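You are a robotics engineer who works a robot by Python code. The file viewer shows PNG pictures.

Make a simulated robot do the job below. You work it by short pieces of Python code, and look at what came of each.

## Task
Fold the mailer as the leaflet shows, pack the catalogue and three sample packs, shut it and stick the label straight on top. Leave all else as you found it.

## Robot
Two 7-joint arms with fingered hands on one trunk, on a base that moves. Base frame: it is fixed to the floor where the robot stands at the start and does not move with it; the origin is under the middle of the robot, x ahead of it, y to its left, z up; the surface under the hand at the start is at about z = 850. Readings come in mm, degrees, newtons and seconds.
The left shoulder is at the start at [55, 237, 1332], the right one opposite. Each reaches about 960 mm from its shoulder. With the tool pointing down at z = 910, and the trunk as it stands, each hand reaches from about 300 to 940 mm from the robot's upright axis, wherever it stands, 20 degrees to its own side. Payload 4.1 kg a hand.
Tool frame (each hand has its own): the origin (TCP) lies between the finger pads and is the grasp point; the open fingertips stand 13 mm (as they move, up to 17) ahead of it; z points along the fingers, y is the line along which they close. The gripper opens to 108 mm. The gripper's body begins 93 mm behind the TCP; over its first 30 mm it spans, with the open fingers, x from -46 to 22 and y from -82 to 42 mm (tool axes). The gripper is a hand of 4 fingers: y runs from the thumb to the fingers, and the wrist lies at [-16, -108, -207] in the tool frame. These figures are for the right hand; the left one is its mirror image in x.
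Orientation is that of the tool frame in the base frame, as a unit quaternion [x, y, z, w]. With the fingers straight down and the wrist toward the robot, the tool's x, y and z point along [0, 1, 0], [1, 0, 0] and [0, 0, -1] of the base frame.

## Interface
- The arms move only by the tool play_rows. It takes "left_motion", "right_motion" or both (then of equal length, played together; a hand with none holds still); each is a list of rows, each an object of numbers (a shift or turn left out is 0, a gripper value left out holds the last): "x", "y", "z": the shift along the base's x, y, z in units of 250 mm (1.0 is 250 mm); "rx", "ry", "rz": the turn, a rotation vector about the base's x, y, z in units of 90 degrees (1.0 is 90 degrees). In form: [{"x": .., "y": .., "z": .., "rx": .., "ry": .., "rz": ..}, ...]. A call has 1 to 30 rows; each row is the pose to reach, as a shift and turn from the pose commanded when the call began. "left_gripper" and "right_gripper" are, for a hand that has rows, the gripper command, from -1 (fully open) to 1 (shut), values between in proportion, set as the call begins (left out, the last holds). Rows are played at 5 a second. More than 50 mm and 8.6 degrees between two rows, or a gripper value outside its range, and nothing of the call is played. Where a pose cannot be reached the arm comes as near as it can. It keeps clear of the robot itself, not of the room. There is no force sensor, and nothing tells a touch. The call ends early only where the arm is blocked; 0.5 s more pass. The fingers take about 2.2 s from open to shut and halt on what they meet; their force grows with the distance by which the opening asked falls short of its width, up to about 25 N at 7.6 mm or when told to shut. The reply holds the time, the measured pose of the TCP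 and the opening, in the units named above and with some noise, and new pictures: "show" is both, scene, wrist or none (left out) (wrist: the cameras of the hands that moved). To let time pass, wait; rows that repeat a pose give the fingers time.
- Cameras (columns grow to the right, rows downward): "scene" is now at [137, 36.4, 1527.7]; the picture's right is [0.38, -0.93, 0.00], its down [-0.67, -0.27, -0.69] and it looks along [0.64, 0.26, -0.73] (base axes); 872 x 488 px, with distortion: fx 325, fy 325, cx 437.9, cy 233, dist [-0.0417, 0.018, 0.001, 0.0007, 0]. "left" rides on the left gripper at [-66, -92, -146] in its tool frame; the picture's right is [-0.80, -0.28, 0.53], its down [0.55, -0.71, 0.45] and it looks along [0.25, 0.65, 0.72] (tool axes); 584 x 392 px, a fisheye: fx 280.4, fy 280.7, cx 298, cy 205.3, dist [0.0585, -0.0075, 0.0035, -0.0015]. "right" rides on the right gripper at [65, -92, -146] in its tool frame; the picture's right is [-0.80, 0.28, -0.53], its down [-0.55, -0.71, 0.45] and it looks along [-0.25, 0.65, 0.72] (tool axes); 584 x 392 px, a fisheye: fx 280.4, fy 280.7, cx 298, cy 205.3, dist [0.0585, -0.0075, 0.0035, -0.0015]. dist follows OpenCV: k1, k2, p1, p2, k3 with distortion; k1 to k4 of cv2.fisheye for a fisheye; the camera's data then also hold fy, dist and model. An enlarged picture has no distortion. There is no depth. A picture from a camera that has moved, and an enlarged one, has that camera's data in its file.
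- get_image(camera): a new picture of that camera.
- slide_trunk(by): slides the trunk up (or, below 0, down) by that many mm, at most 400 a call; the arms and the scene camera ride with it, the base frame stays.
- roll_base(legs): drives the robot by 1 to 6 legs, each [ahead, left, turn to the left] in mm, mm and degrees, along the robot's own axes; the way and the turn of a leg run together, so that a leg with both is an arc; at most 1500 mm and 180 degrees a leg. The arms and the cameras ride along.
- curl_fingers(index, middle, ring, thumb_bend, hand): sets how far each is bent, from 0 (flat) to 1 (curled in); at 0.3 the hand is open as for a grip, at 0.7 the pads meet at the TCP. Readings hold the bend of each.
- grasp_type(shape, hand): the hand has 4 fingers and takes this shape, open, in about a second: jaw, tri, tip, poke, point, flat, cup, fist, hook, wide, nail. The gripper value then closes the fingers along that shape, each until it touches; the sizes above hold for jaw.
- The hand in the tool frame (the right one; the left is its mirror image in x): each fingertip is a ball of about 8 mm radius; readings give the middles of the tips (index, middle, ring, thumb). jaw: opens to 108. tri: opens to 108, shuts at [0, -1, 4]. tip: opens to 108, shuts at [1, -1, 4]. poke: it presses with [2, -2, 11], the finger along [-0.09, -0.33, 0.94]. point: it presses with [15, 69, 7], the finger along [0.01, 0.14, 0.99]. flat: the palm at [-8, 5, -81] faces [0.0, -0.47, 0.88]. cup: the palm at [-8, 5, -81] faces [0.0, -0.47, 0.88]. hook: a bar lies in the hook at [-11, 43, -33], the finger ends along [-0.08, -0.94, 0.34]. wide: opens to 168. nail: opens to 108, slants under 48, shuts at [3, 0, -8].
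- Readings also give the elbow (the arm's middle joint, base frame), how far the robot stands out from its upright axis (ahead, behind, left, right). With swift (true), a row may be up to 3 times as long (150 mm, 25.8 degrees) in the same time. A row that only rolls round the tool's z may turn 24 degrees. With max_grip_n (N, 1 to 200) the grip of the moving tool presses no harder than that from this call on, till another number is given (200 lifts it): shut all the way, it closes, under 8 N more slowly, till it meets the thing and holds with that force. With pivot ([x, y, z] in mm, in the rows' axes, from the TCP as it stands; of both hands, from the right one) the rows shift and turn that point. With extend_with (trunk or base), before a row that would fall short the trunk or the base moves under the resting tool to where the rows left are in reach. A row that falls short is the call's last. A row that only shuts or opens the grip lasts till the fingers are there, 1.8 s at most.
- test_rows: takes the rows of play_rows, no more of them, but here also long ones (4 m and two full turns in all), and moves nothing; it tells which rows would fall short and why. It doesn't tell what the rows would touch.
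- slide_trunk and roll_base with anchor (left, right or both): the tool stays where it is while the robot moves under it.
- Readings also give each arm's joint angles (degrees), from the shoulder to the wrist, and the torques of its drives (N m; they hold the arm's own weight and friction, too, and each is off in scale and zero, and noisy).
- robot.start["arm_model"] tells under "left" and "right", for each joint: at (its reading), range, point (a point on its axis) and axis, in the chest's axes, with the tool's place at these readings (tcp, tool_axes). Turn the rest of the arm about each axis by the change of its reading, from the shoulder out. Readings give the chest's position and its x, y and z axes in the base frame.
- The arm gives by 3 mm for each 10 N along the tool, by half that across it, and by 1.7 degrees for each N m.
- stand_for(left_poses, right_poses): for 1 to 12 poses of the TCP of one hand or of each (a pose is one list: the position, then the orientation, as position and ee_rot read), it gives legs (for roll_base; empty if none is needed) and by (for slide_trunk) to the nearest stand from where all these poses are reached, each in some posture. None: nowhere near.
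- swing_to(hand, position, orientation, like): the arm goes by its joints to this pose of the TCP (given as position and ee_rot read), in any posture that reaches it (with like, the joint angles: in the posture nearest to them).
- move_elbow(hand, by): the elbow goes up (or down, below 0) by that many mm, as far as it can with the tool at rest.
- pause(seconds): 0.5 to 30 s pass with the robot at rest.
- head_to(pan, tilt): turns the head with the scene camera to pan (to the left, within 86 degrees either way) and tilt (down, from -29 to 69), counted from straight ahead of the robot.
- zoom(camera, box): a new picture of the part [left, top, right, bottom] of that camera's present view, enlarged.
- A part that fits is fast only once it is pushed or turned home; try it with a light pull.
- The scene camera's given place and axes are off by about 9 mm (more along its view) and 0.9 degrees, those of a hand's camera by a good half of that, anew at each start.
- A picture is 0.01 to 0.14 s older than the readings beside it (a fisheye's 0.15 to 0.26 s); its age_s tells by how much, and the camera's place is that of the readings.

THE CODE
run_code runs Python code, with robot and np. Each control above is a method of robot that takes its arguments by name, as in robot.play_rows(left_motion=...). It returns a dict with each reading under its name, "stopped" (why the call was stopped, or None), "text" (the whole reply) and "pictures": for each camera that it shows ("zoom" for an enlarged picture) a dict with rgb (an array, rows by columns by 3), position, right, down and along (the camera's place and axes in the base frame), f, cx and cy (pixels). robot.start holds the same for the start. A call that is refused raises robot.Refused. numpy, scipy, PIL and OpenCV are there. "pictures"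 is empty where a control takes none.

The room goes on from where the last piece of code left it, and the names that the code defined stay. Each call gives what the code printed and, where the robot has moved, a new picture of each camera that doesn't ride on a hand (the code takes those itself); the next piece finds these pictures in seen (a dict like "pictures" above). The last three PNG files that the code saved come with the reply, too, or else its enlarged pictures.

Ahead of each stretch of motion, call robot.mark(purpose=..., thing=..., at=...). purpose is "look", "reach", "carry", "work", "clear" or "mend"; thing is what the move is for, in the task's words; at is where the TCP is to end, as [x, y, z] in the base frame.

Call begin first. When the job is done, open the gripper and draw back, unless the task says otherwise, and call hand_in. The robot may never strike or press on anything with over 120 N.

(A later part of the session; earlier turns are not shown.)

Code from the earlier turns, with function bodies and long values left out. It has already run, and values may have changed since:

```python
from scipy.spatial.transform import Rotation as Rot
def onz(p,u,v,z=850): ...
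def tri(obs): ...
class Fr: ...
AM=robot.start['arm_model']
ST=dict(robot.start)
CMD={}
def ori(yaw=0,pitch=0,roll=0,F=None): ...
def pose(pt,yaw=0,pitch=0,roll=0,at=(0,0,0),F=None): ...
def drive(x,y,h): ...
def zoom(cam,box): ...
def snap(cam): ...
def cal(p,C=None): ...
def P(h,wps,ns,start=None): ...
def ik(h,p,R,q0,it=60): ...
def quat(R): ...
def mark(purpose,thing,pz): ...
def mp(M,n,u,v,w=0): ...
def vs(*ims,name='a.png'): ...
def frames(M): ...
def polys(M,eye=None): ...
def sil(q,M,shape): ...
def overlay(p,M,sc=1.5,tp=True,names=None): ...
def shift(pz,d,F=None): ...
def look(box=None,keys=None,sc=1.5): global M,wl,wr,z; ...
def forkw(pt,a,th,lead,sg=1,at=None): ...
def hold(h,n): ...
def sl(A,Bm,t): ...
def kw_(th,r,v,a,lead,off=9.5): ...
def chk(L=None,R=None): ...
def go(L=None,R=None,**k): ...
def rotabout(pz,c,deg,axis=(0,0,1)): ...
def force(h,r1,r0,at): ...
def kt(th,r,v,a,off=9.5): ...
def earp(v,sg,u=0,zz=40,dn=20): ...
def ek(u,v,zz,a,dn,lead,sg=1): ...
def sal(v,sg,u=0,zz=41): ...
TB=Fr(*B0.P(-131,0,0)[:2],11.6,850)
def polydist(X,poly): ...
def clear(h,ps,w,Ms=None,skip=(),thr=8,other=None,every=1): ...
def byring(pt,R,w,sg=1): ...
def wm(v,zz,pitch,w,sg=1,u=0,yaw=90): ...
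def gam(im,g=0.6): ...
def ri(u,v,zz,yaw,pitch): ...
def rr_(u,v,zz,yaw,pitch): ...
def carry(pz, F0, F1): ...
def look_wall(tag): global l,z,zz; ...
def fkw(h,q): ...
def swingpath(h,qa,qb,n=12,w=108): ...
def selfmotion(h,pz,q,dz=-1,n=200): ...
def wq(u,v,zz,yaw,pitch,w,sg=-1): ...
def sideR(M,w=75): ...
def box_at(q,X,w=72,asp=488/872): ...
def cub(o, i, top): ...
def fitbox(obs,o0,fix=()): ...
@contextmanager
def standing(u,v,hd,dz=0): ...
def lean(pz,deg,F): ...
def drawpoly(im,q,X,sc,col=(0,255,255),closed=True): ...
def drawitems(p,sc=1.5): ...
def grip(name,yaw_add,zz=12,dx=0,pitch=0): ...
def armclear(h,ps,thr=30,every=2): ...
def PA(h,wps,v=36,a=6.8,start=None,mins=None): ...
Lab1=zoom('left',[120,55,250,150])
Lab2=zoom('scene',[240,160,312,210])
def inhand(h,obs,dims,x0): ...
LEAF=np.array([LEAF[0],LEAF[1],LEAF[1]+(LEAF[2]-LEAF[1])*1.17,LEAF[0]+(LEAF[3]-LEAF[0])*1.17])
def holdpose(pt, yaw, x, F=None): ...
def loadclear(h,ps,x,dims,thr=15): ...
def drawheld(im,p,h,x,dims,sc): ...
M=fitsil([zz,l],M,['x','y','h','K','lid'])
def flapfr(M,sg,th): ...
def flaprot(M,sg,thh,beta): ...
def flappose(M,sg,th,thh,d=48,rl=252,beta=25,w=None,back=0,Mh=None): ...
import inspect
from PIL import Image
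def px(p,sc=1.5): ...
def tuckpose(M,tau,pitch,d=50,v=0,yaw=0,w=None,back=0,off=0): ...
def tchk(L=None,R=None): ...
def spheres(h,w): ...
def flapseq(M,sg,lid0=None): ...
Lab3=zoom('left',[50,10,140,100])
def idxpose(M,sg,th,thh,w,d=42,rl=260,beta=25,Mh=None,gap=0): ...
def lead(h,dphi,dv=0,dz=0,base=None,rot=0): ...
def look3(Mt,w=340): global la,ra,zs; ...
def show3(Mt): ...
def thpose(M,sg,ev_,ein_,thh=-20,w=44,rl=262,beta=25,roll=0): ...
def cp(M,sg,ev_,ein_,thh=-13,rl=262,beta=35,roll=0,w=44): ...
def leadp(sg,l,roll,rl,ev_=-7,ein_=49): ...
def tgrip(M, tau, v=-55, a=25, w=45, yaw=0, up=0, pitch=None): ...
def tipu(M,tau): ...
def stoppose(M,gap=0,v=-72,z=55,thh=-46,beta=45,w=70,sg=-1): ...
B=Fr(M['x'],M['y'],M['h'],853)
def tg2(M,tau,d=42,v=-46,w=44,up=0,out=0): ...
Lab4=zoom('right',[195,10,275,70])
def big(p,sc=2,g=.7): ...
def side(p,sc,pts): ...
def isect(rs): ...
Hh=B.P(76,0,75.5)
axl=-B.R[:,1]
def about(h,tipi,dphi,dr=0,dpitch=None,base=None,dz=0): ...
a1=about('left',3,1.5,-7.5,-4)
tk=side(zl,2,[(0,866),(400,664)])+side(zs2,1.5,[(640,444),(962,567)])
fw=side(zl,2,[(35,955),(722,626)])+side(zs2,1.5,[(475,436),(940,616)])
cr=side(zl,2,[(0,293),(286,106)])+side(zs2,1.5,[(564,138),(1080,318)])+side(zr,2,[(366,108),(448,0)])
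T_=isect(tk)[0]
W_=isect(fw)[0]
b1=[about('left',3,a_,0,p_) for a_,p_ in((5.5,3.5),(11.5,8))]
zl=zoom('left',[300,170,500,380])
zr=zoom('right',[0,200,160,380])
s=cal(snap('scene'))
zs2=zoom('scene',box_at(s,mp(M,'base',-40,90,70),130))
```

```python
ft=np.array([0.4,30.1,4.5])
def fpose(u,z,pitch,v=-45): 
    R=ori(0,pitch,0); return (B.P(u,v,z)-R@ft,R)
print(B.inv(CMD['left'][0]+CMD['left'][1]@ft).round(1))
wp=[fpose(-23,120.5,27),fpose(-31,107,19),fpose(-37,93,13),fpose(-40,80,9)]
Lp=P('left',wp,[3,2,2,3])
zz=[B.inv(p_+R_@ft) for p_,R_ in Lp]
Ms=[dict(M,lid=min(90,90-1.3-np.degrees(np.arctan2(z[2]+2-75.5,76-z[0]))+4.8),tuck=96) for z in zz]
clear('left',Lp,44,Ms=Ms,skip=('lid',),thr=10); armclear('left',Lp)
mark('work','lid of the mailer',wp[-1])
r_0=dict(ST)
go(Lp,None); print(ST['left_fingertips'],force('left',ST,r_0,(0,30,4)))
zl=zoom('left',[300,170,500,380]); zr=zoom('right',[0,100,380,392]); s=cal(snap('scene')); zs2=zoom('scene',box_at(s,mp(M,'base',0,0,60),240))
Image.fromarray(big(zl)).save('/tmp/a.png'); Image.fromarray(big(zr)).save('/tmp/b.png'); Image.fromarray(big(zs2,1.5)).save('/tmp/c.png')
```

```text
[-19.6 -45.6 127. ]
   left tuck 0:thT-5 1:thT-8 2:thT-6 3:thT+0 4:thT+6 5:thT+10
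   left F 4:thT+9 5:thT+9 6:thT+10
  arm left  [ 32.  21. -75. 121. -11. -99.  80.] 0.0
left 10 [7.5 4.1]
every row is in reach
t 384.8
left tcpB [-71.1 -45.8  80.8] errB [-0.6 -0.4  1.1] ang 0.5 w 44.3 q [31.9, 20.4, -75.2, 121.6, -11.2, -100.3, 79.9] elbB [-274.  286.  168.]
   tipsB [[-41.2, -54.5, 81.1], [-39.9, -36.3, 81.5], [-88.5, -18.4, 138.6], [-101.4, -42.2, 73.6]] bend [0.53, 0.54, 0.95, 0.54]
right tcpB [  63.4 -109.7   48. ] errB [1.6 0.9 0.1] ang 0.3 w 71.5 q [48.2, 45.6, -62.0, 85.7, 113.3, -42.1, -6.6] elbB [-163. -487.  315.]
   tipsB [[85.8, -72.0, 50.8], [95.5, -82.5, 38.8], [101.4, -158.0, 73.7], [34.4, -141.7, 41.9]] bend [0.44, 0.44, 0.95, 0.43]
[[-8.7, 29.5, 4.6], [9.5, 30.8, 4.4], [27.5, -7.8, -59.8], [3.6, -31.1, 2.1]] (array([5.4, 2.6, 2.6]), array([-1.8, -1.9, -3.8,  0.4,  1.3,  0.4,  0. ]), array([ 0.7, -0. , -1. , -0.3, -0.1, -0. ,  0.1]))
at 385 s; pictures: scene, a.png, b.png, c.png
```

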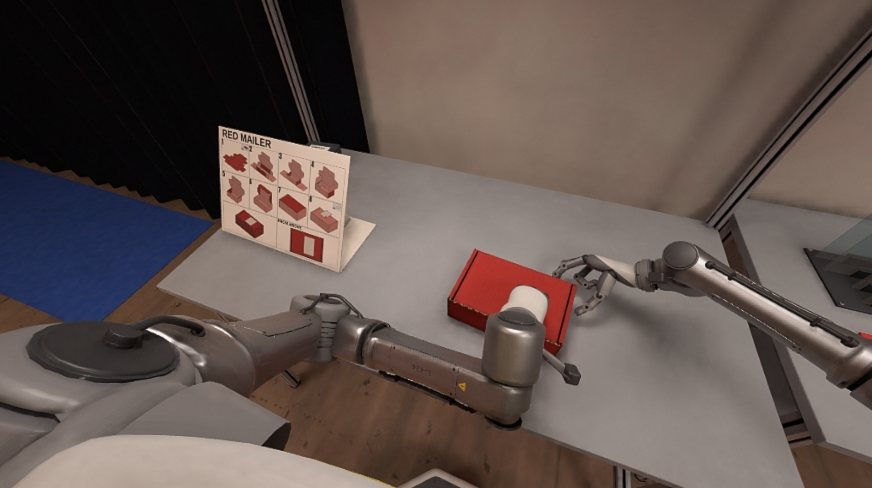

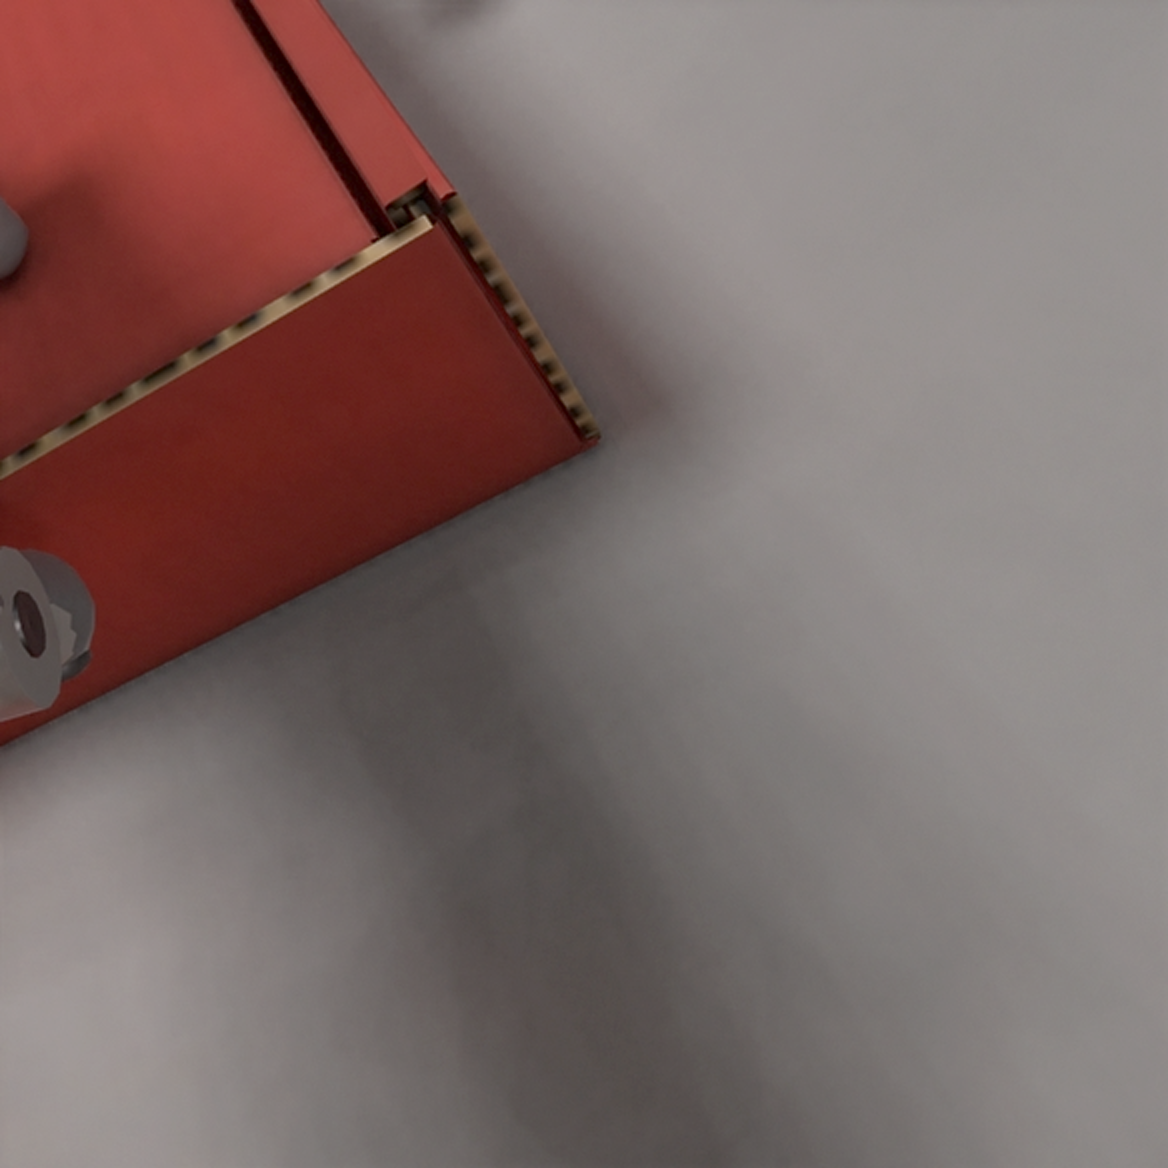

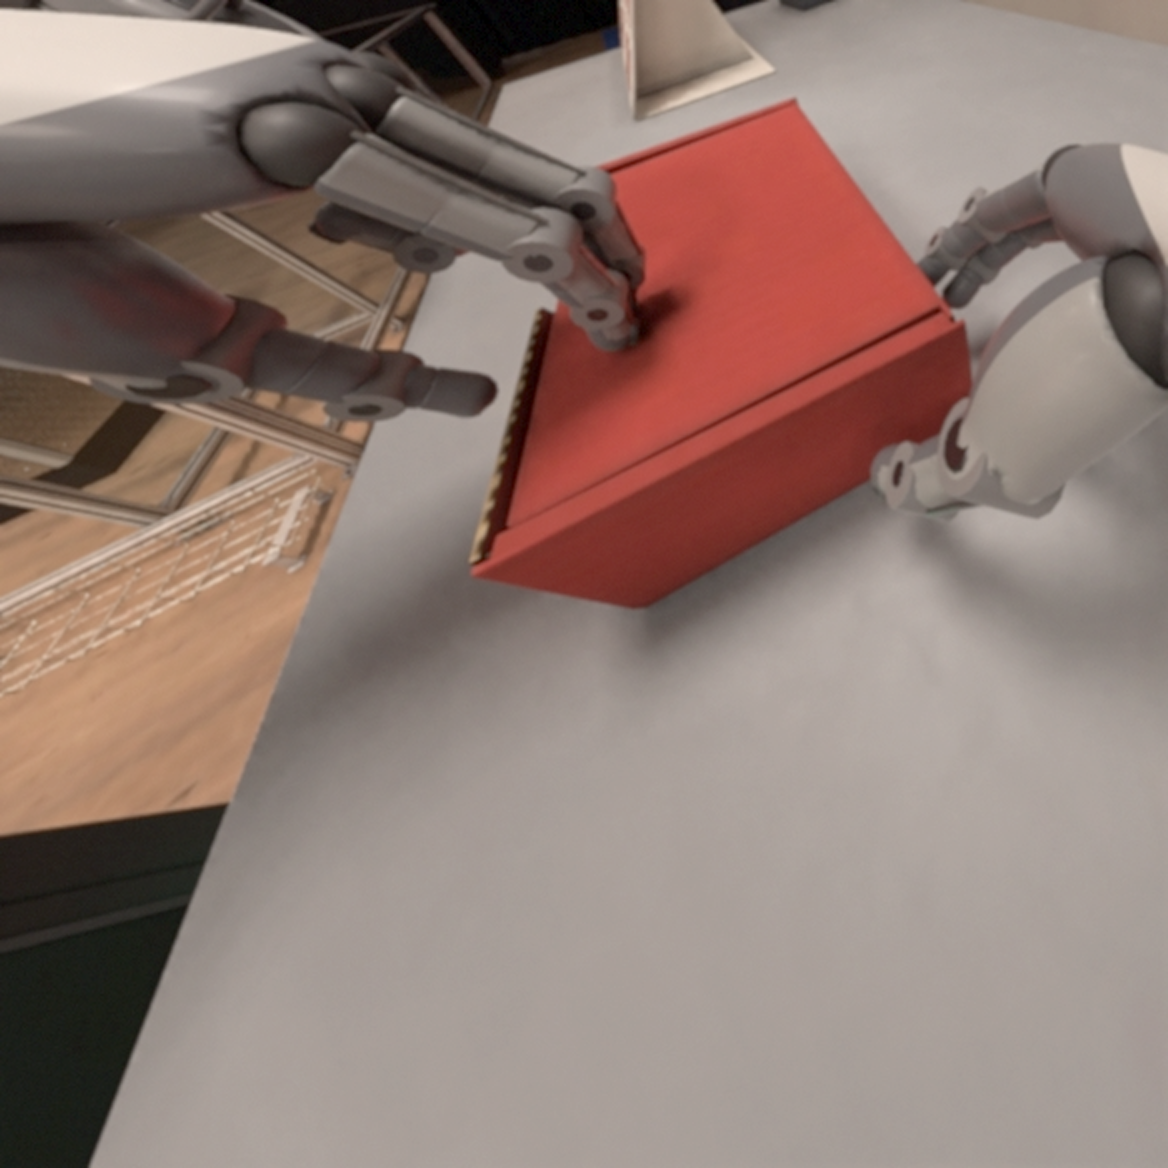

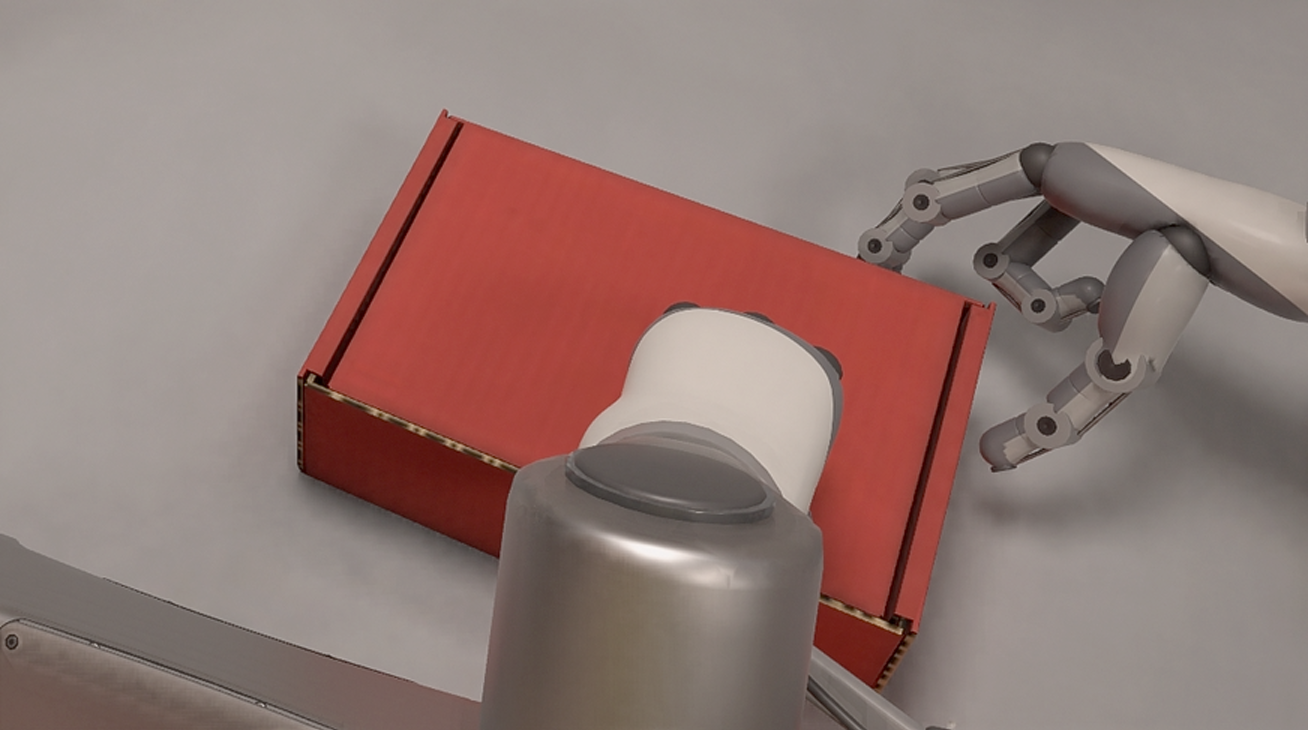

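```python
Image.fromarray(big(Lab3,2,.8)).save('/tmp/a.png'); Image.fromarray(big(Lab4,2,.8)).save('/tmp/b.png'); Image.fromarray(big(Lab2,1.5,.8)).save('/tmp/c.png')
for L_ in(Lab1,Lab2,Lab3,Lab4): print(L_['cam'],L_['rgb'].shape,TB.inv(np.array(L_['position'])).round(0),L_['f'])
print(TB.inv(LEAF).round(0))
```

```text
left (584, 584, 3) [679. 265. 178.] 947.9
scene (487, 872, 3) [-25.  14. 677.] 3097.8
left (584, 584, 3) [170. 123. 308.] 764.4
right (584, 584, 3) [ 248. -220.  201.] 1631.9
[[205. 432.   0.]
 [343. 421. 269.]
 [364. 849. 269.]
 [223. 857.   0.]]
at 385 s; pictures: a.png, b.png, c.png
```

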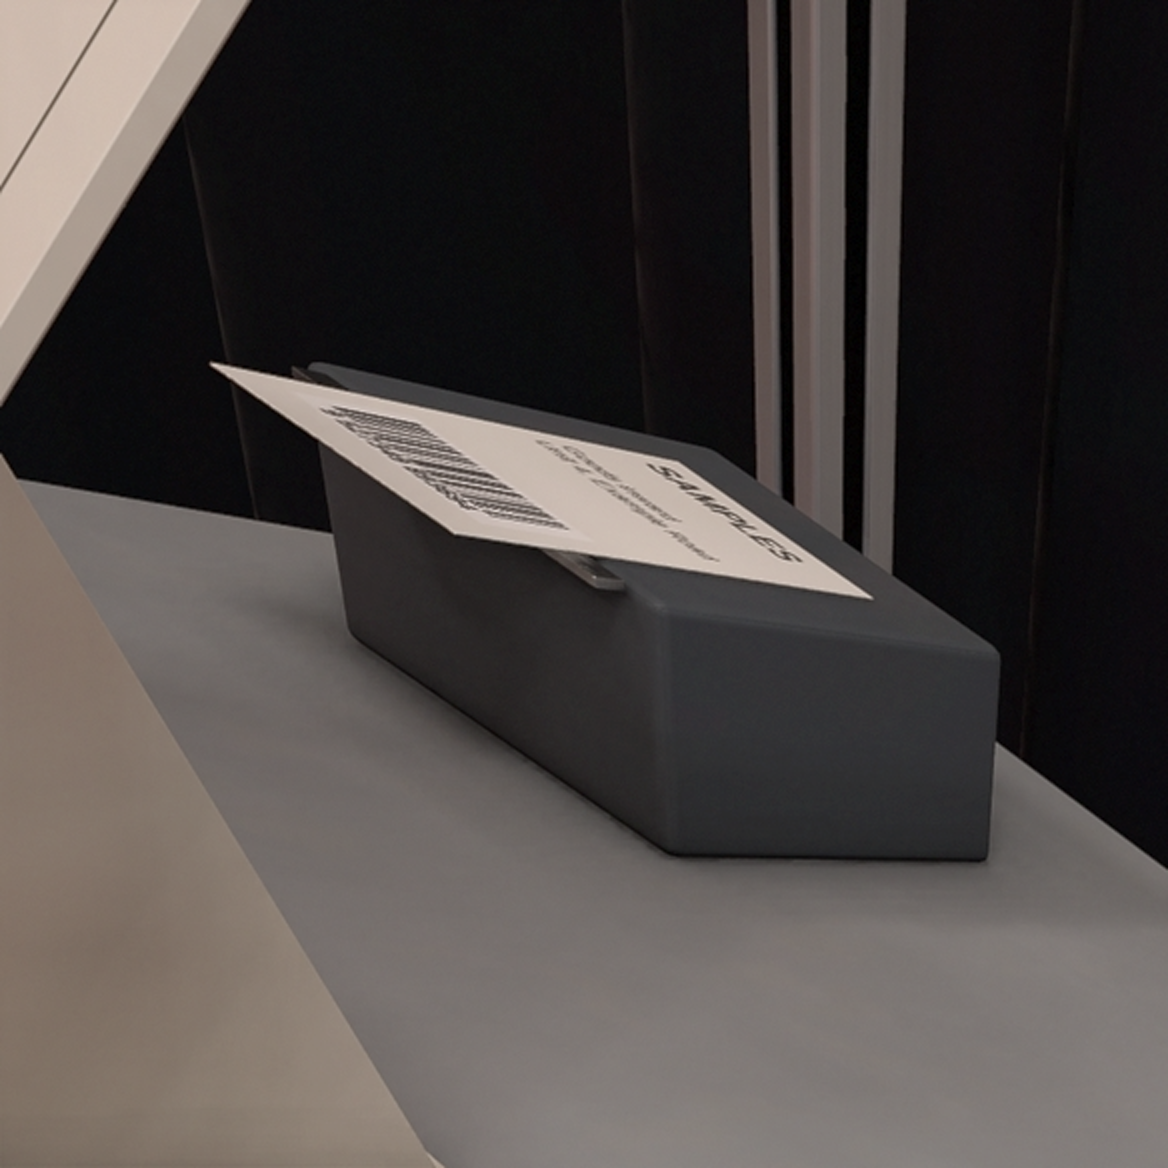

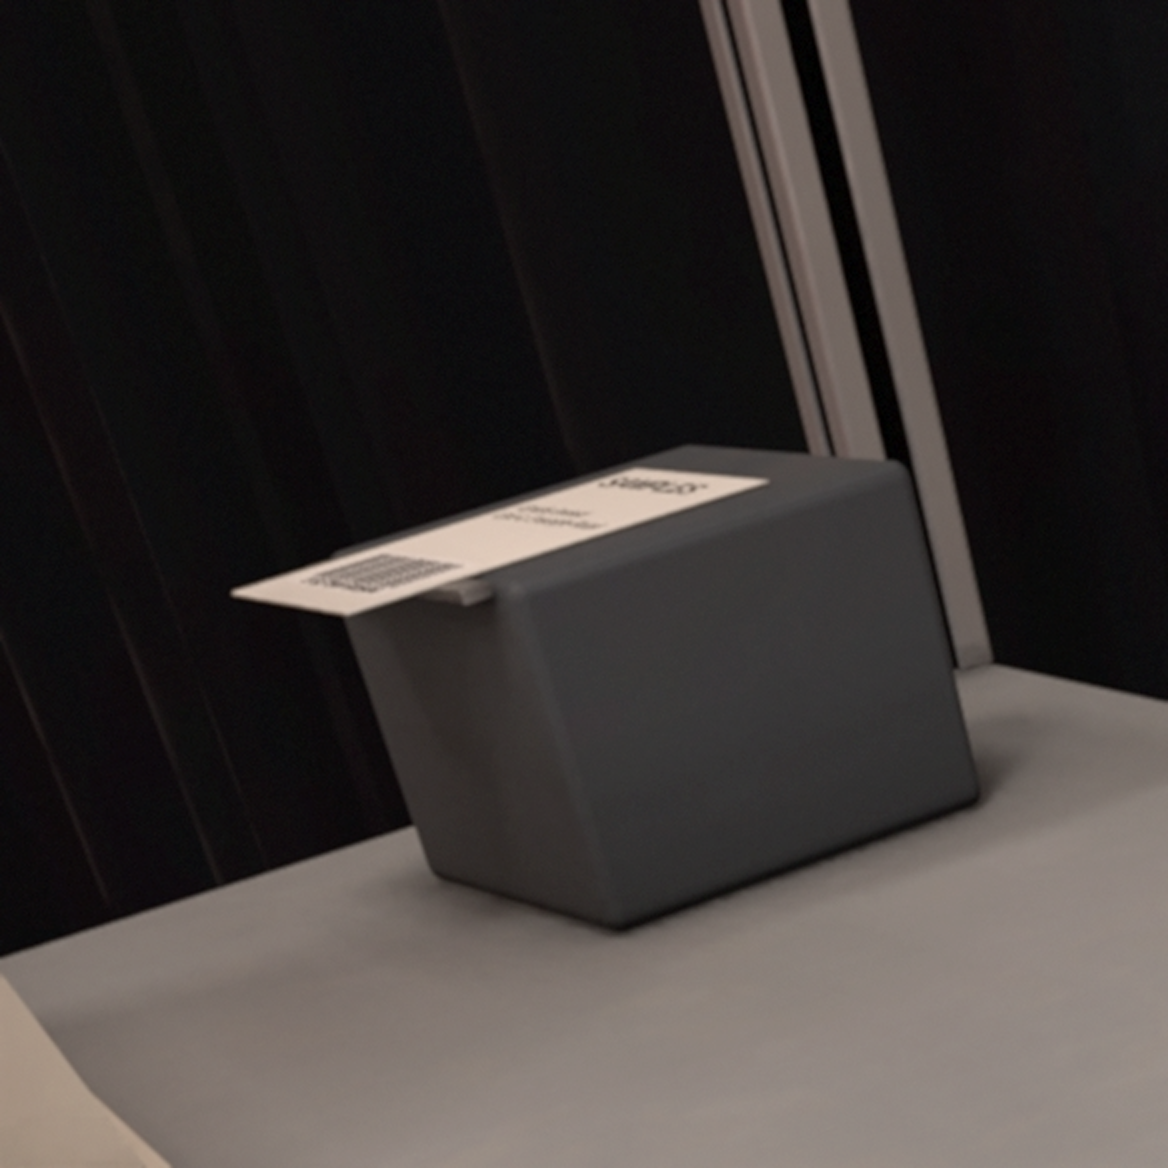

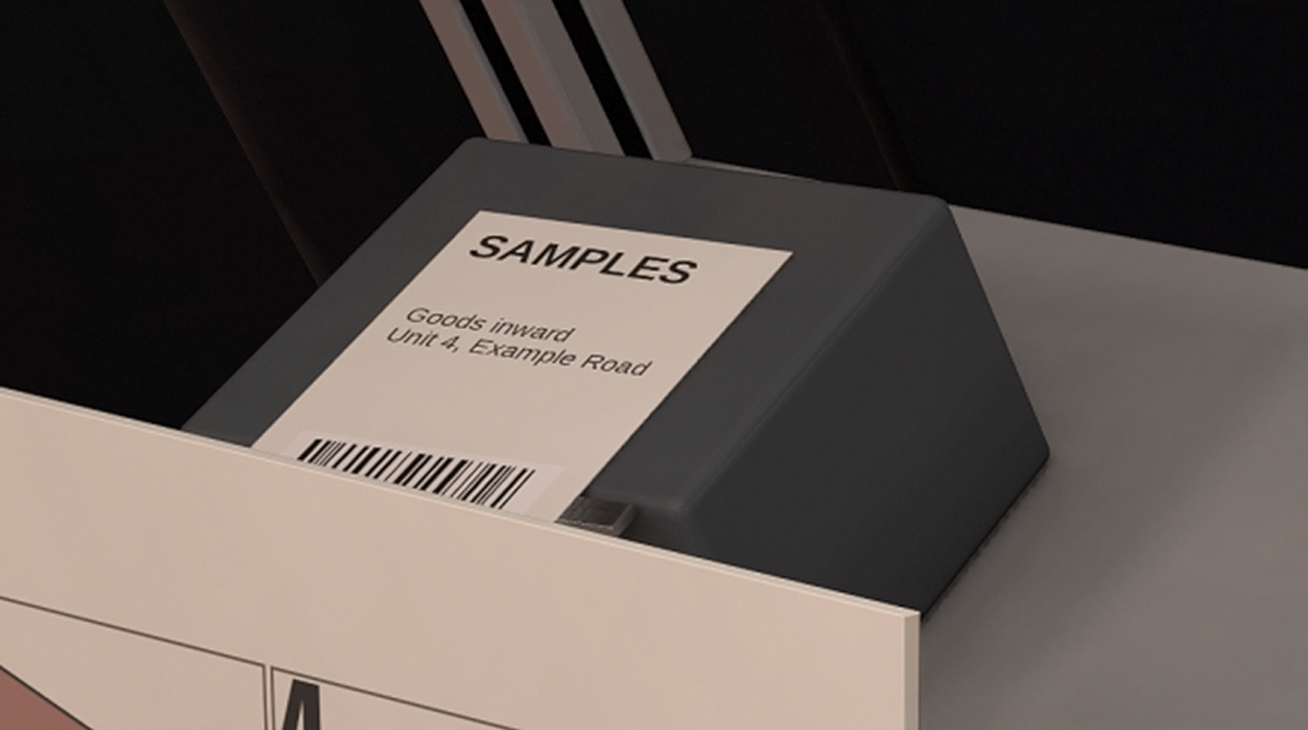

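```python
q3,q4,q2=cal(Lab3),cal(Lab4),cal(Lab2)
def tr(**k):
    o=[]
    for nm,(q,sc) in dict(a=(q3,2),b=(q4,2),c=(q2,1.5)).items():
        if nm in k: o.append((q,*px(k[nm],sc)))
    X,r=tri(o); return TB.inv(X).round(1),np.round(r,1)
LP={'nl':dict(a=(209,364),b=(230,594)),'nr':dict(a=(456,535),b=(350,615)),'fl':dict(a=(673,461),b=(632,468),c=(481,211)),'fr':dict(a=(873,599),b=(768,481),c=(792,252)),
 'd_tfr':dict(a=(998,655),b=(902,464),c=(946,202)),'d_tfl':dict(a=(706,447),b=(692,446),c=(474,138)),'d_tnr':dict(a=(660,604),b=(515,590),c=(682,506)),'d_bfr':dict(a=(987,860),b=(979,800),c=(1049,456)),'d_bnr':dict(a=(672,855),b=(622,930)),'d_bnl':dict(a=(352,638),b=(434,876)),
 'peel_r':dict(a=(597,580),b=(464,595),c=(616,526))}
for n,k in LP.items(): print(n,*tr(**k))
for n,pp in(('bnl',(352,638)),('bnr',(672,855)),('bfr',(987,860))): print(n,TB.inv(onz(q3,*px(pp,2),850)).round(1))
for n,pp in(('bnl',(434,876)),('bnr',(622,930)),('bfr',(979,800))): print(n,TB.inv(onz(q4,*px(pp,2),850)).round(1))
print(TB.inv(onz(q2,*px((1049,456),1.5),850)).round(1))
print(TB.inv(B.o))
Image.fromarray(big(Lab1,2,.8)).save('/tmp/a.png')
```

```text
nl [488.2 758.5  79.4] [1.3 1.3]
nr [495.1 685.9  78.4] [1.4 1.4]
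fl [602.9 774.4  78. ] [2.2 2.2 1.4]
fr [609.1 699.9  77.5] [2.2 2.  1.8]
d_tfr [635.7 680.   75.5] [2.5 2.4 1.9]
d_tfl [628.1 796.3  76.2] [1.7 2.5 1.5]
d_tnr [531.3 673.7  75.5] [1.6 1.4 1.4]
d_bfr [636.2 680.7   4.1] [2.2 1.9 2.1]
d_bnr [530.2 669.2   5.2] [1.5 1.5]
d_bnl [519.9 780.1   6.3] [1.6 1.6]
peel_r [521.8 682.3  75.8] [1.9 1.7 1.4]
bnl [524.8 791.7   0. ]
bnr [534.1 676.9   0. ]
bfr [640.8 684.    0. ]
bnl [531.4 817.8   0. ]
bnr [540.3 697.3   0. ]
bfr [648.4 706.7   0. ]
[638.6 686.1   0. ]
[232.67940052  -4.14289563   3.        ]
at 385 s; pictures: a.png
```

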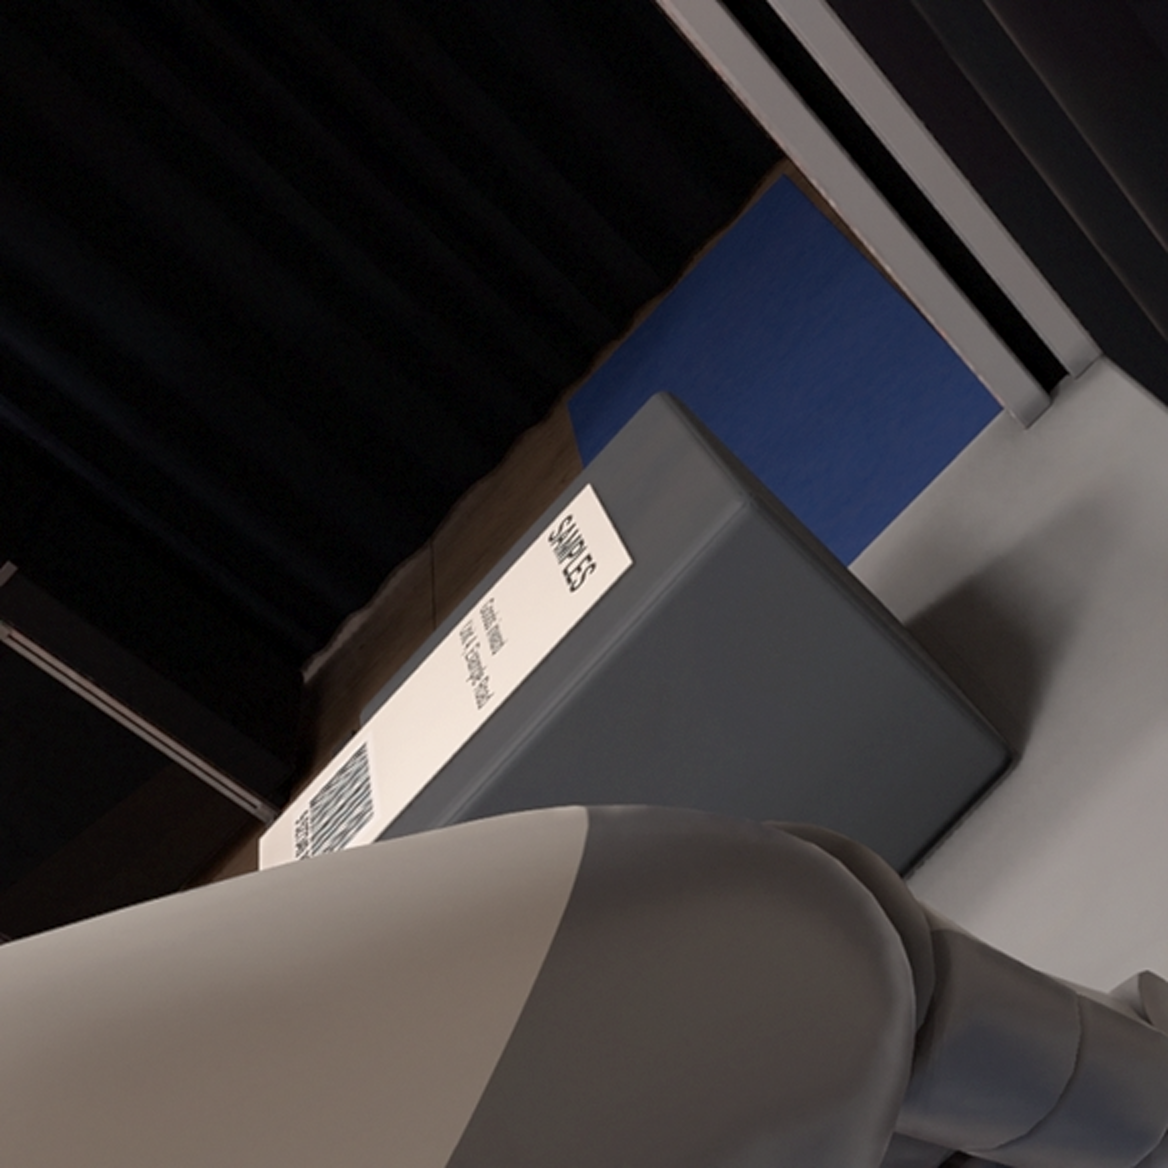

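```python
E1=zoom('right',[110,0,270,120]); E2=zoom('scene',[190,110,410,290])
Image.fromarray(big(E1,2,.8)).save('/tmp/a.png'); Image.fromarray(big(E2,1.5,.8)).save('/tmp/b.png')
```

```text
at 385 s; pictures: a.png, b.png
```

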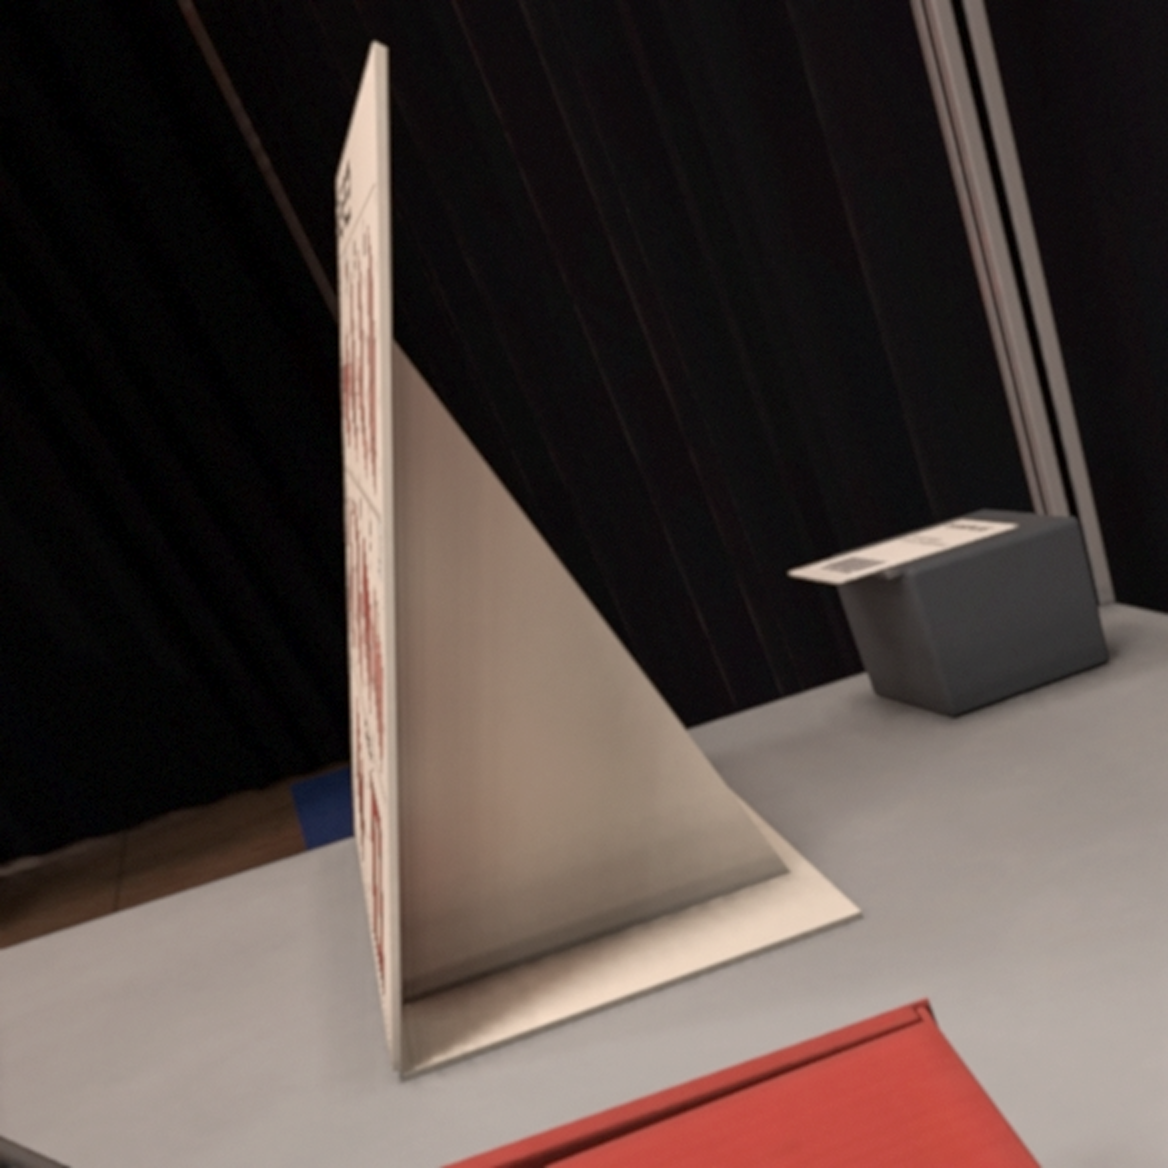

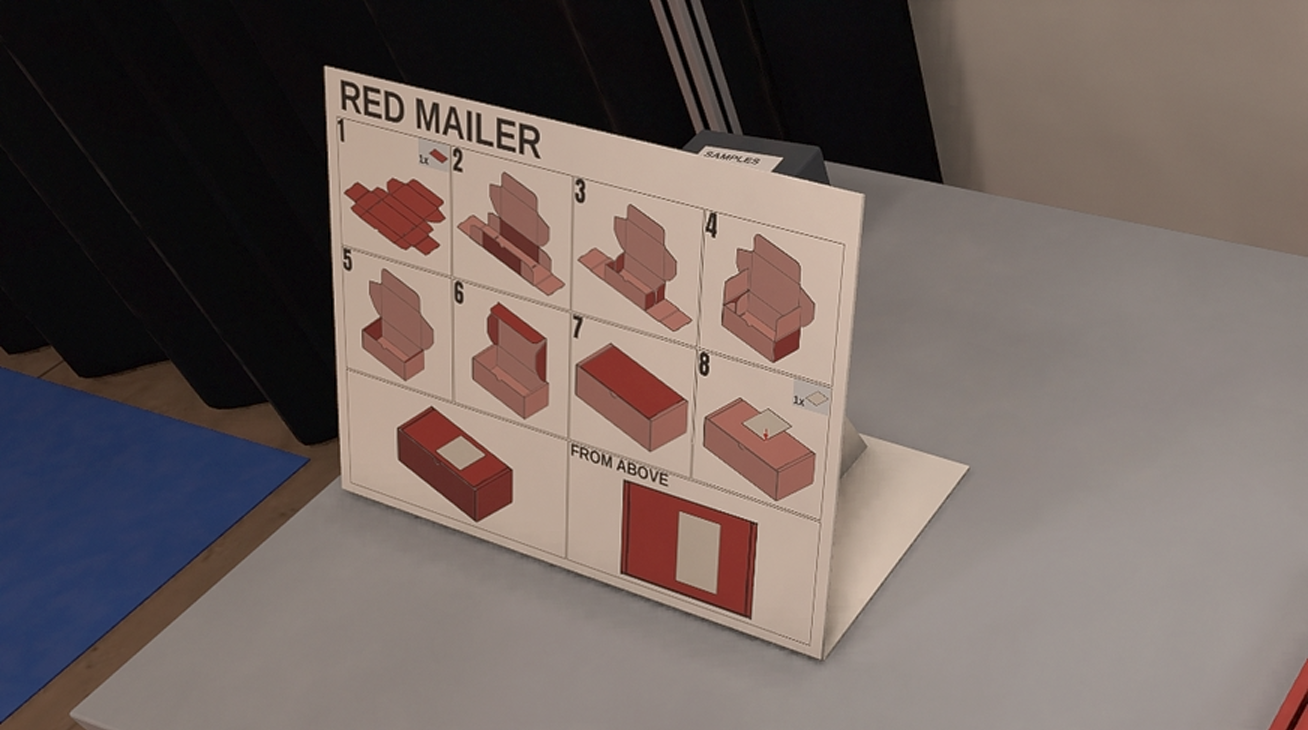

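```python
qe1,qe2=cal(E1),cal(E2)
def tr2(a,b): X,r=tri([(qe1,*px(a,2)),(qe2,*px(b,1.5))]); return TB.inv(X).round(0),np.round(r,1)
print('top right',tr2((378,42),(863,194)),'bottom right',tr2((401,1075),(823,657)),'flap rear right',tr2((861,913),(969,467)),'strut foot',tr2((790,872),(865,446)))
print(TB.inv(onz(qe2,*px((865,446),1.5),852)).round(0),TB.inv(onz(qe2,*px((969,467),1.5),852)).round(0),TB.inv(onz(qe2,*px((343,489),1.5),850)).round(0))
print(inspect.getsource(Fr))
print(AM['right']['point'] if 'point' in AM['right'] else AM['right'].keys())
```

```text
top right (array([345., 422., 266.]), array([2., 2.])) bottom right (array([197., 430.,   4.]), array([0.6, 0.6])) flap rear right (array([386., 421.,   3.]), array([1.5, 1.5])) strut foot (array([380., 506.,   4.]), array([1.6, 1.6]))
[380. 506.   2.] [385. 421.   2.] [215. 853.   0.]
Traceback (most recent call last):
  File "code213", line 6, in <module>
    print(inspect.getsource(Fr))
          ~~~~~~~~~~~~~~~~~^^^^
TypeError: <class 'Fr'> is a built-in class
at 385 s; pictures: none, as the robot has not moved
```

```python
cL=TB.P(548.8,731,0); LF=Fr(cL[0],cL[1],11.6+5.5,850+77)
print(LF.inv(np.array([TB.P(*p_) for p_ in((488.2,760,78),(495.1,687,78),(602.9,774.4,78),(609.1,699.9,77.5),(521.8,682.3,75.8),(531.3,673.7,75.5))])).round(1))
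LEAF=np.array([TB.P(197,430,0),TB.P(345,422,268),TB.P(364,849,268),TB.P(215,855,0)])
def leafd(X):
    e1=LEAF[3]-LEAF[0];e1/=np.linalg.norm(e1);e2=LEAF[1]-LEAF[0];e2-=e1*(e1@e2);e2/=np.linalg.norm(e2);E_=np.array([e1,e2,np.cross(e1,e2)]).T
    return polydist((X-LEAF[0])@E_,(LEAF-LEAF[0])@E_)
def armpts(pts): return np.vstack([np.linspace(pts[2],pts[3],8),np.linspace(pts[3],pts[4],3),np.linspace(pts[4],pts[5],8),pts[6:7]])
gl=pose((-43,-22,0),90,60,F=LF,at=(0,0,3.5)); gpre=pose((-43,-90,30),90,60,F=LF,at=(0,0,3.5))
rg=np.array(AM['right']['range']); res=[]
for u in(-170,-120,-80):
  for v in(200,300,400,480):
    for hd in(20,35,50,65):
      for dz in(0,-80):
        with standing(u,v,hd,dz):
            best=None
            for q0 in([40,25,-60,70,-60,-50,90],[40,40,-40,70,0,-30,60],[50,30,-30,60,60,-40,0]):
                q,e_,pts=ik('right',*gl,q0)
                if e_>1e-3: continue
                m=np.minimum(q-rg[:,0],rg[:,1]-q).min(); d=leafd(armpts(pts)).min()-52
                sc=min(m,30)+min(d,60)*.5
                if best is None or sc>best[0]: best=(sc,u,v,hd,dz,round(m),round(d),q.round(0),TB.inv(pts[3]).round(0))
            if best: res.append(best)
res.sort(key=lambda a:-a[0])
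for r_ in res[:30]: print(r_)
```

```text
[[-57.5  34.7   1. ]
 [-57.7 -38.7   1. ]
 [ 58.   38.    1. ]
 [ 57.  -36.7   0.5]
 [-31.5 -45.9  -1.2]
 [-22.9 -55.4  -1.5]]
(60.0, -170, 200, 50, 0, 31, 79, array([  43.,   19.,    8.,   33.,  119.,  -58., -108.]), array([320., 264., 242.]))
(60.0, -170, 200, 50, -80, 45, 140, array([ 40.,  31., -42.,  47.,  -1.,  40.,  50.]), array([347., 208., 162.]))
(60.0, -170, 200, 65, 0, 44, 116, array([ 23.,  35., -21.,  46.,  -8.,  47.,  47.]), array([334., 233., 196.]))
(60.0, -170, 200, 65, -80, 62, 156, array([ 20.,  43., -22.,  64.,  -6.,  35.,  53.]), array([363., 193., 138.]))
(60.0, -170, 300, 35, -80, 45, 126, array([ 46.,  26., -55.,  47.,   3.,  44.,  50.]), array([332., 224., 173.]))
(60.0, -170, 300, 50, 0, 46, 110, array([ 28.,  33., -36.,  48.,  -5.,  49.,  47.]), array([327., 241., 201.]))
(60.0, -170, 300, 50, -80, 64, 149, array([ 27.,  41., -36.,  66.,  -3.,  37.,  52.]), array([355., 200., 147.]))
(60.0, -170, 300, 65, 0, 59, 118, array([  8.,  40., -15.,  61., -10.,  47.,  50.]), array([331., 232., 186.]))
(60.0, -170, 300, 65, -80, 68, 153, array([  6.,  48., -14.,  76.,  -7.,  36.,  55.]), array([357., 197., 136.]))
(60.0, -170, 400, 20, -80, 39, 94, array([ 53.,  19., -69.,  41.,   9.,  53.,  51.]), array([303., 260., 192.]))
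(60.0, -170, 400, 35, 0, 43, 86, array([ 36.,  29., -51.,  45.,  -1.,  55.,  47.]), array([310., 267., 215.]))
(60.0, -170, 400, 35, -80, 61, 131, array([ 36.,  38., -51.,  64.,   2.,  43.,  51.]), array([335., 219., 165.]))
(60.0, -170, 400, 50, 0, 59, 107, array([ 17.,  41., -31.,  61.,  -6.,  50.,  49.]), array([322., 245., 199.]))
(60.0, -170, 400, 50, -80, 67, 142, array([ 15.,  49., -30.,  77.,  -3.,  40.,  53.]), array([345., 208., 152.]))
(60.0, -170, 400, 65, 0, 62, 105, array([ -4.,  44.,  -8.,  69., -10.,  51.,  50.]), array([317., 248., 194.]))
(60.0, -170, 400, 65, -80, 58, 128, array([-8., 50., -6., 83., -7., 41., 55.]), array([337., 214., 148.]))
(60.0, -170, 480, 20, -80, 53, 98, array([ 48.,  31., -67.,  55.,   7.,  52.,  51.]), array([305., 256., 188.]))
(60.0, -170, 480, 35, 0, 53, 82, array([ 29.,  38., -48.,  55.,  -1.,  56.,  48.]), array([305., 272., 215.]))
(60.0, -170, 480, 35, -80, 69, 122, array([ 29.,  47., -48.,  72.,   2.,  46.,  52.]), array([326., 229., 171.]))
(60.0, -170, 480, 50, 0, 61, 92, array([  8.,  46., -27.,  67.,  -5.,  54.,  49.]), array([311., 261., 207.]))
(60.0, -170, 480, 50, -80, 63, 120, array([  6.,  54., -25.,  81.,  -2.,  45.,  53.]), array([329., 225., 164.]))
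(60.0, -170, 480, 65, 0, 53, 81, array([-13.,  45.,  -4.,  72.,  -9.,  56.,  50.]), array([302., 273., 207.]))
(60.0, -170, 480, 65, -80, 47, 99, array([-19.,  51.,   1.,  86.,  -7.,  48.,  55.]), array([315., 238., 164.]))
(60.0, -120, 200, 35, -80, 33, 132, array([ 51.,  13., -53.,  35.,   1.,  42.,  48.]), array([345., 215., 176.]))
(60.0, -120, 200, 50, 0, 39, 124, array([ 35.,  22., -35.,  41.,  -9.,  45.,  45.]), array([347., 223., 199.]))
(60.0, -120, 200, 50, -80, 53, 165, array([ 34.,  30., -37.,  60.,  -7.,  31.,  51.]), array([381., 181., 134.]))
(60.0, -120, 200, 65, 0, 55, 142, array([ 17.,  32., -17.,  58., -14.,  39.,  48.]), array([359., 204., 171.]))
(60.0, -120, 200, 65, -80, 63, 175, array([ 15.,  40., -19.,  74., -12.,  28.,  54.]), array([391., 174., 114.]))
(60.0, -120, 300, 20, -80, 30, 115, array([ 55.,   7., -67.,  35.,   7.,  48.,  49.]), array([324., 236., 187.]))
(60.0, -120, 300, 35, 0, 40, 113, array([ 39.,  18., -49.,  42.,  -5.,  48.,  45.]), array([335., 236., 206.]))
at 385 s; pictures: none, as the robot has not moved
```

```python
pl=pose((-43,-43,90),90,55,at=(0,0,3.5)); pl2=pose((-43,-43,125),90,55,at=(0,0,3.5))
prs=pose((25,-5,85),-25,10,at=(0,8,4))
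rgL=np.array(AM['left']['range'])
def bestq(h,pz,q0s):
    best=None
    for q0 in q0s:
        q,e_,pts=ik(h,*pz,q0)
        if e_>1e-3: continue
        m=np.minimum(q-rg[:,0],rg[:,1]-q).min(); d=leafd(armpts(pts)).min()-52; sc=min(m,30)+min(d,60)*.5-max(0,pts[3][2]-1150)*.1
        if best is None or sc>best[0]: best=(sc,round(m),round(d),q.round(0),TB.inv(pts[3]).round(0))
    return best
for u,v,hd,dz in[(-170,300,35,-80),(-170,300,35,0),(-150,250,25,-80),(-120,300,25,-80),(-120,200,35,-80),(-170,200,50,0),(-250,100,0,0),(-335,-20,-1.7,0),(-300,50,10,0),(-250,100,20,0),(-250,150,10,0)]:
    with standing(u,v,hd,dz):
        a_=bestq('right',gl,[[40,31,-42,47,-1,40,50]]); b_=bestq('right',pl,[[40,31,-42,47,-1,40,50],[0,40,-20,110,0,-20,40],[-10,50,0,110,0,40,50]]); c_=bestq('left',prs,[[32,20,-75,121,-11,-100,80]])
        print(u,v,hd,dz); 
        for z_ in(a_,b_,c_): print('    ',z_ and z_[1:])
```

```text
-170 300 35 -80
     (44, 123, array([ 45.,  25., -50.,  46.,  -3.,  45.,  53.]), array([325., 228., 166.]))
     (0, 505, array([-66.,  47.,  18.,  94., -16.,  90.,  47.]), array([ -97., -231.,  310.]))
     None
-170 300 35 0
     (14, 46, array([ 53.,  14., -86.,  16.,  37.,  65.,  41.]), array([295., 307., 252.]))
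     (8, 520, array([-58.,  50.,   3.,  83., -14.,  91.,  36.]), array([ -57., -230.,  359.]))
     None
-150 250 25 -80
     None
     (7, 569, array([-59.,  57.,   7., 106., -15.,  76.,  46.]), array([ -98., -312.,  311.]))
     (0, 105, array([ 51., -23., -86.,  97.,   7., -85.,  63.]), array([107., 397., 162.]))
-120 300 25 -80
     (37, 131, array([ 49.,  14., -56.,  44.,  -5.,  43.,  52.]), array([335., 219., 163.]))
     (2, 519, array([-64.,  57.,   9., 100., -14.,  84.,  42.]), array([ -82., -263.,  335.]))
     None
-120 200 35 -80
     (33, 131, array([ 51.,  12., -52.,  35.,  -1.,  43.,  49.]), array([343., 216., 175.]))
     (0, 552, array([-66.,  32.,  19., 111., -30.,  80.,  55.]), array([-121., -286.,  270.]))
     (1, 112, array([ 47., -22., -92., 105.,   7., -86.,  59.]), array([ 92., 388., 145.]))
-170 200 50 0
     (11, 59, array([ 48.,  19., -61.,  13.,  20.,  61.,  42.]), array([303., 294., 247.]))
     (0, 536, array([-66.,  26.,  16.,  91., -26.,  87.,  43.]), array([ -82., -251.,  333.]))
     None
-250 100 0 0
     None
     (50, 602, array([ 12.,  54., -52.,  94., -17.,  52.,  54.]), array([ -94., -435.,  240.]))
     (29, 141, array([ 43.,  21., -77., 115.,   3., -77.,  68.]), array([ 94., 409., 216.]))
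-335 -20 -1.7 0
     None
     (61, 602, array([ 29.,  38., -60.,  82., -17.,  45.,  57.]), array([ -84., -468.,  209.]))
     (29, 226, array([ 42.,  39., -69., 115.,  12., -61.,  62.]), array([  6., 393., 263.]))
-300 50 10 0
     None
     (49, 602, array([  7.,  54., -45.,  95., -14.,  48.,  52.]), array([ -80., -459.,  237.]))
     (38, 212, array([ 49.,  19., -77., 106.,  11., -65.,  61.]), array([ 18., 395., 242.]))
-250 100 20 0
     None
     (41, 602, array([-20.,  61., -28., 103., -11.,  52.,  43.]), array([ -69., -440.,  283.]))
     (27, 198, array([ 51.,   4., -83., 101.,   9., -68.,  61.]), array([ 30., 398., 232.]))
-250 150 10 0
     None
     (48, 602, array([ -5.,  62., -38.,  96., -12.,  58.,  47.]), array([ -91., -406.,  279.]))
     (28, 165, array([ 49.,   5., -81., 101.,   6., -73.,  66.]), array([ 70., 407., 224.]))
at 385 s; pictures: none, as the robot has not moved
```

```python
M.update(lid=89.5,tuck=90,fL=90,fR=90,K=91,F=89)
x0,y0,h0=ST['robot x, y, heading']; Fb0=Fr(x0,y0,h0,0)
pS=TB.P(-160,300,0); Fb1=Fr(pS[0],pS[1],11.6+52,0)
cR1=pose((-80,-250,120),90,60,F=LF)      # right hand as it should arrive
print(TB.inv(cR1[0]).round(0))
def relpose(pz,Fa,Fb): return (Fb.o+Fb.R@(Fa.R.T@(pz[0]-Fa.o)),Fb.R@Fa.R.T@pz[1])
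cR0=relpose(cR1,Fb1,Fb0); print(TB.inv(cR0[0]).round(0),Fb0.inv(cR0[0]).round(0))
qa=np.array(ST['right_joint angles']); qb,er,pts=ik('right',*cR0,[10,40,-30,90,-5,25,50]); print(qb.round(0),er,TB.inv(pts[3]).round(0))
for t in np.linspace(0,1,6):
    p,R,pts=fkw('right',qa+(qb-qa)*t); print(round(t,1),B.inv(p).round(0),(B.R.T@R[:,2]).round(2),(B.R.T@R[:,1]).round(2))
cL0=pose((400,230,1090),-10,25,F=Fb0); ql,er,ptsl=ik('left',*cL0,ST['left_joint angles']); print(ql.round(0),er,TB.inv(cL0[0]).round(0))
leg=drive(pS[0],pS[1],63.6); print(np.round(leg,1))
def basepath(leg,n=12):
    out=[]; x,y,h=x0,y0,np.radians(h0)
    for i in range(200):
        h2=h+np.radians(leg[2])/400; x+=(leg[0]*np.cos(h2)-leg[1]*np.sin(h2))/200; y+=(leg[0]*np.sin(h2)+leg[1]*np.cos(h2))/200; h+=np.radians(leg[2])/200
        if (i+1)%(200//10)==0: out.append(Fr(x,y,np.degrees(h),0))
    return out
_,_,ptsr=ik('right',*cR0,qb)
for F_ in basepath(leg):
    o=[]
    for h,pz,pt_ in(('right',cR0,ptsr),('left',cL0,ptsl)):
        nm,A=spheres(h,40); X=np.vstack([pz[0]+A[:,:3]@pz[1].T,armpts(pt_)]); rr=np.r_[A[:,3],[52]*(len(X)-len(A))]
        X=F_.o+(X-Fb0.o)@Fb0.R@F_.R.T; T_=TB.inv(X); Bx=B.inv(X)
        db=np.linalg.norm(np.maximum(np.abs(Bx-[0,0,38])-[80,122,42],0),axis=1)
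        o+=[h,int((leafd(X)-rr).min()),int((db-rr).min()),int((T_[:,2]-rr).min())]
    print(TB.inv(F_.o)[:2].round(0),*o)
```

```text
[493. 474. 197.]
[ 211. -434.  197.] [ 540. -407. 1047.]
[ -9.  60. -14.  95.   0.  42.  53.] 2.1364000867857662e-07 [-283. -581.  276.]
0.0 [  60. -113.   49.] [-0.49  0.48 -0.73] [0.7  0.72 0.  ]
0.2 [ 139. -192.   32.] [-0.11  0.59 -0.8 ] [0.89 0.42 0.19]
0.4 [ 181. -292.   58.] [ 0.27  0.59 -0.76] [0.88 0.17 0.45]
0.6 [ 171. -378.  113.] [ 0.55  0.55 -0.63] [0.72 0.08 0.69]
0.8 [ 112. -424.  169.] [ 0.66  0.56 -0.5 ] [0.51 0.16 0.84]
1.0 [  18. -430.  194.] [ 0.59  0.63 -0.5 ] [0.34 0.37 0.87]
[  2.  80. -53. 144. -24. -69.  85.] 0.5713878399842391 [ 90. 208. 240.]
[284.  222.5  53.7]
[-289.   12.] right 756 241 151 left 227 206 217
[-263.   38.] right 675 174 151 left 193 249 217
[-240.   65.] right 592 131 151 left 180 299 217
[-219.   95.] right 509 126 151 left 187 354 217
[-201.  126.] right 425 88 151 left 203 410 217
[-187.  159.] right 343 98 151 left 225 449 217
[-175.  193.] right 265 92 151 left 251 486 217
[-167.  228.] right 197 93 151 left 281 525 217
[-162.  264.] right 149 100 151 left 315 566 217
[-160.  300.] right 126 107 151 left 354 607 217
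at 385 s; pictures: none, as the robot has not moved
```

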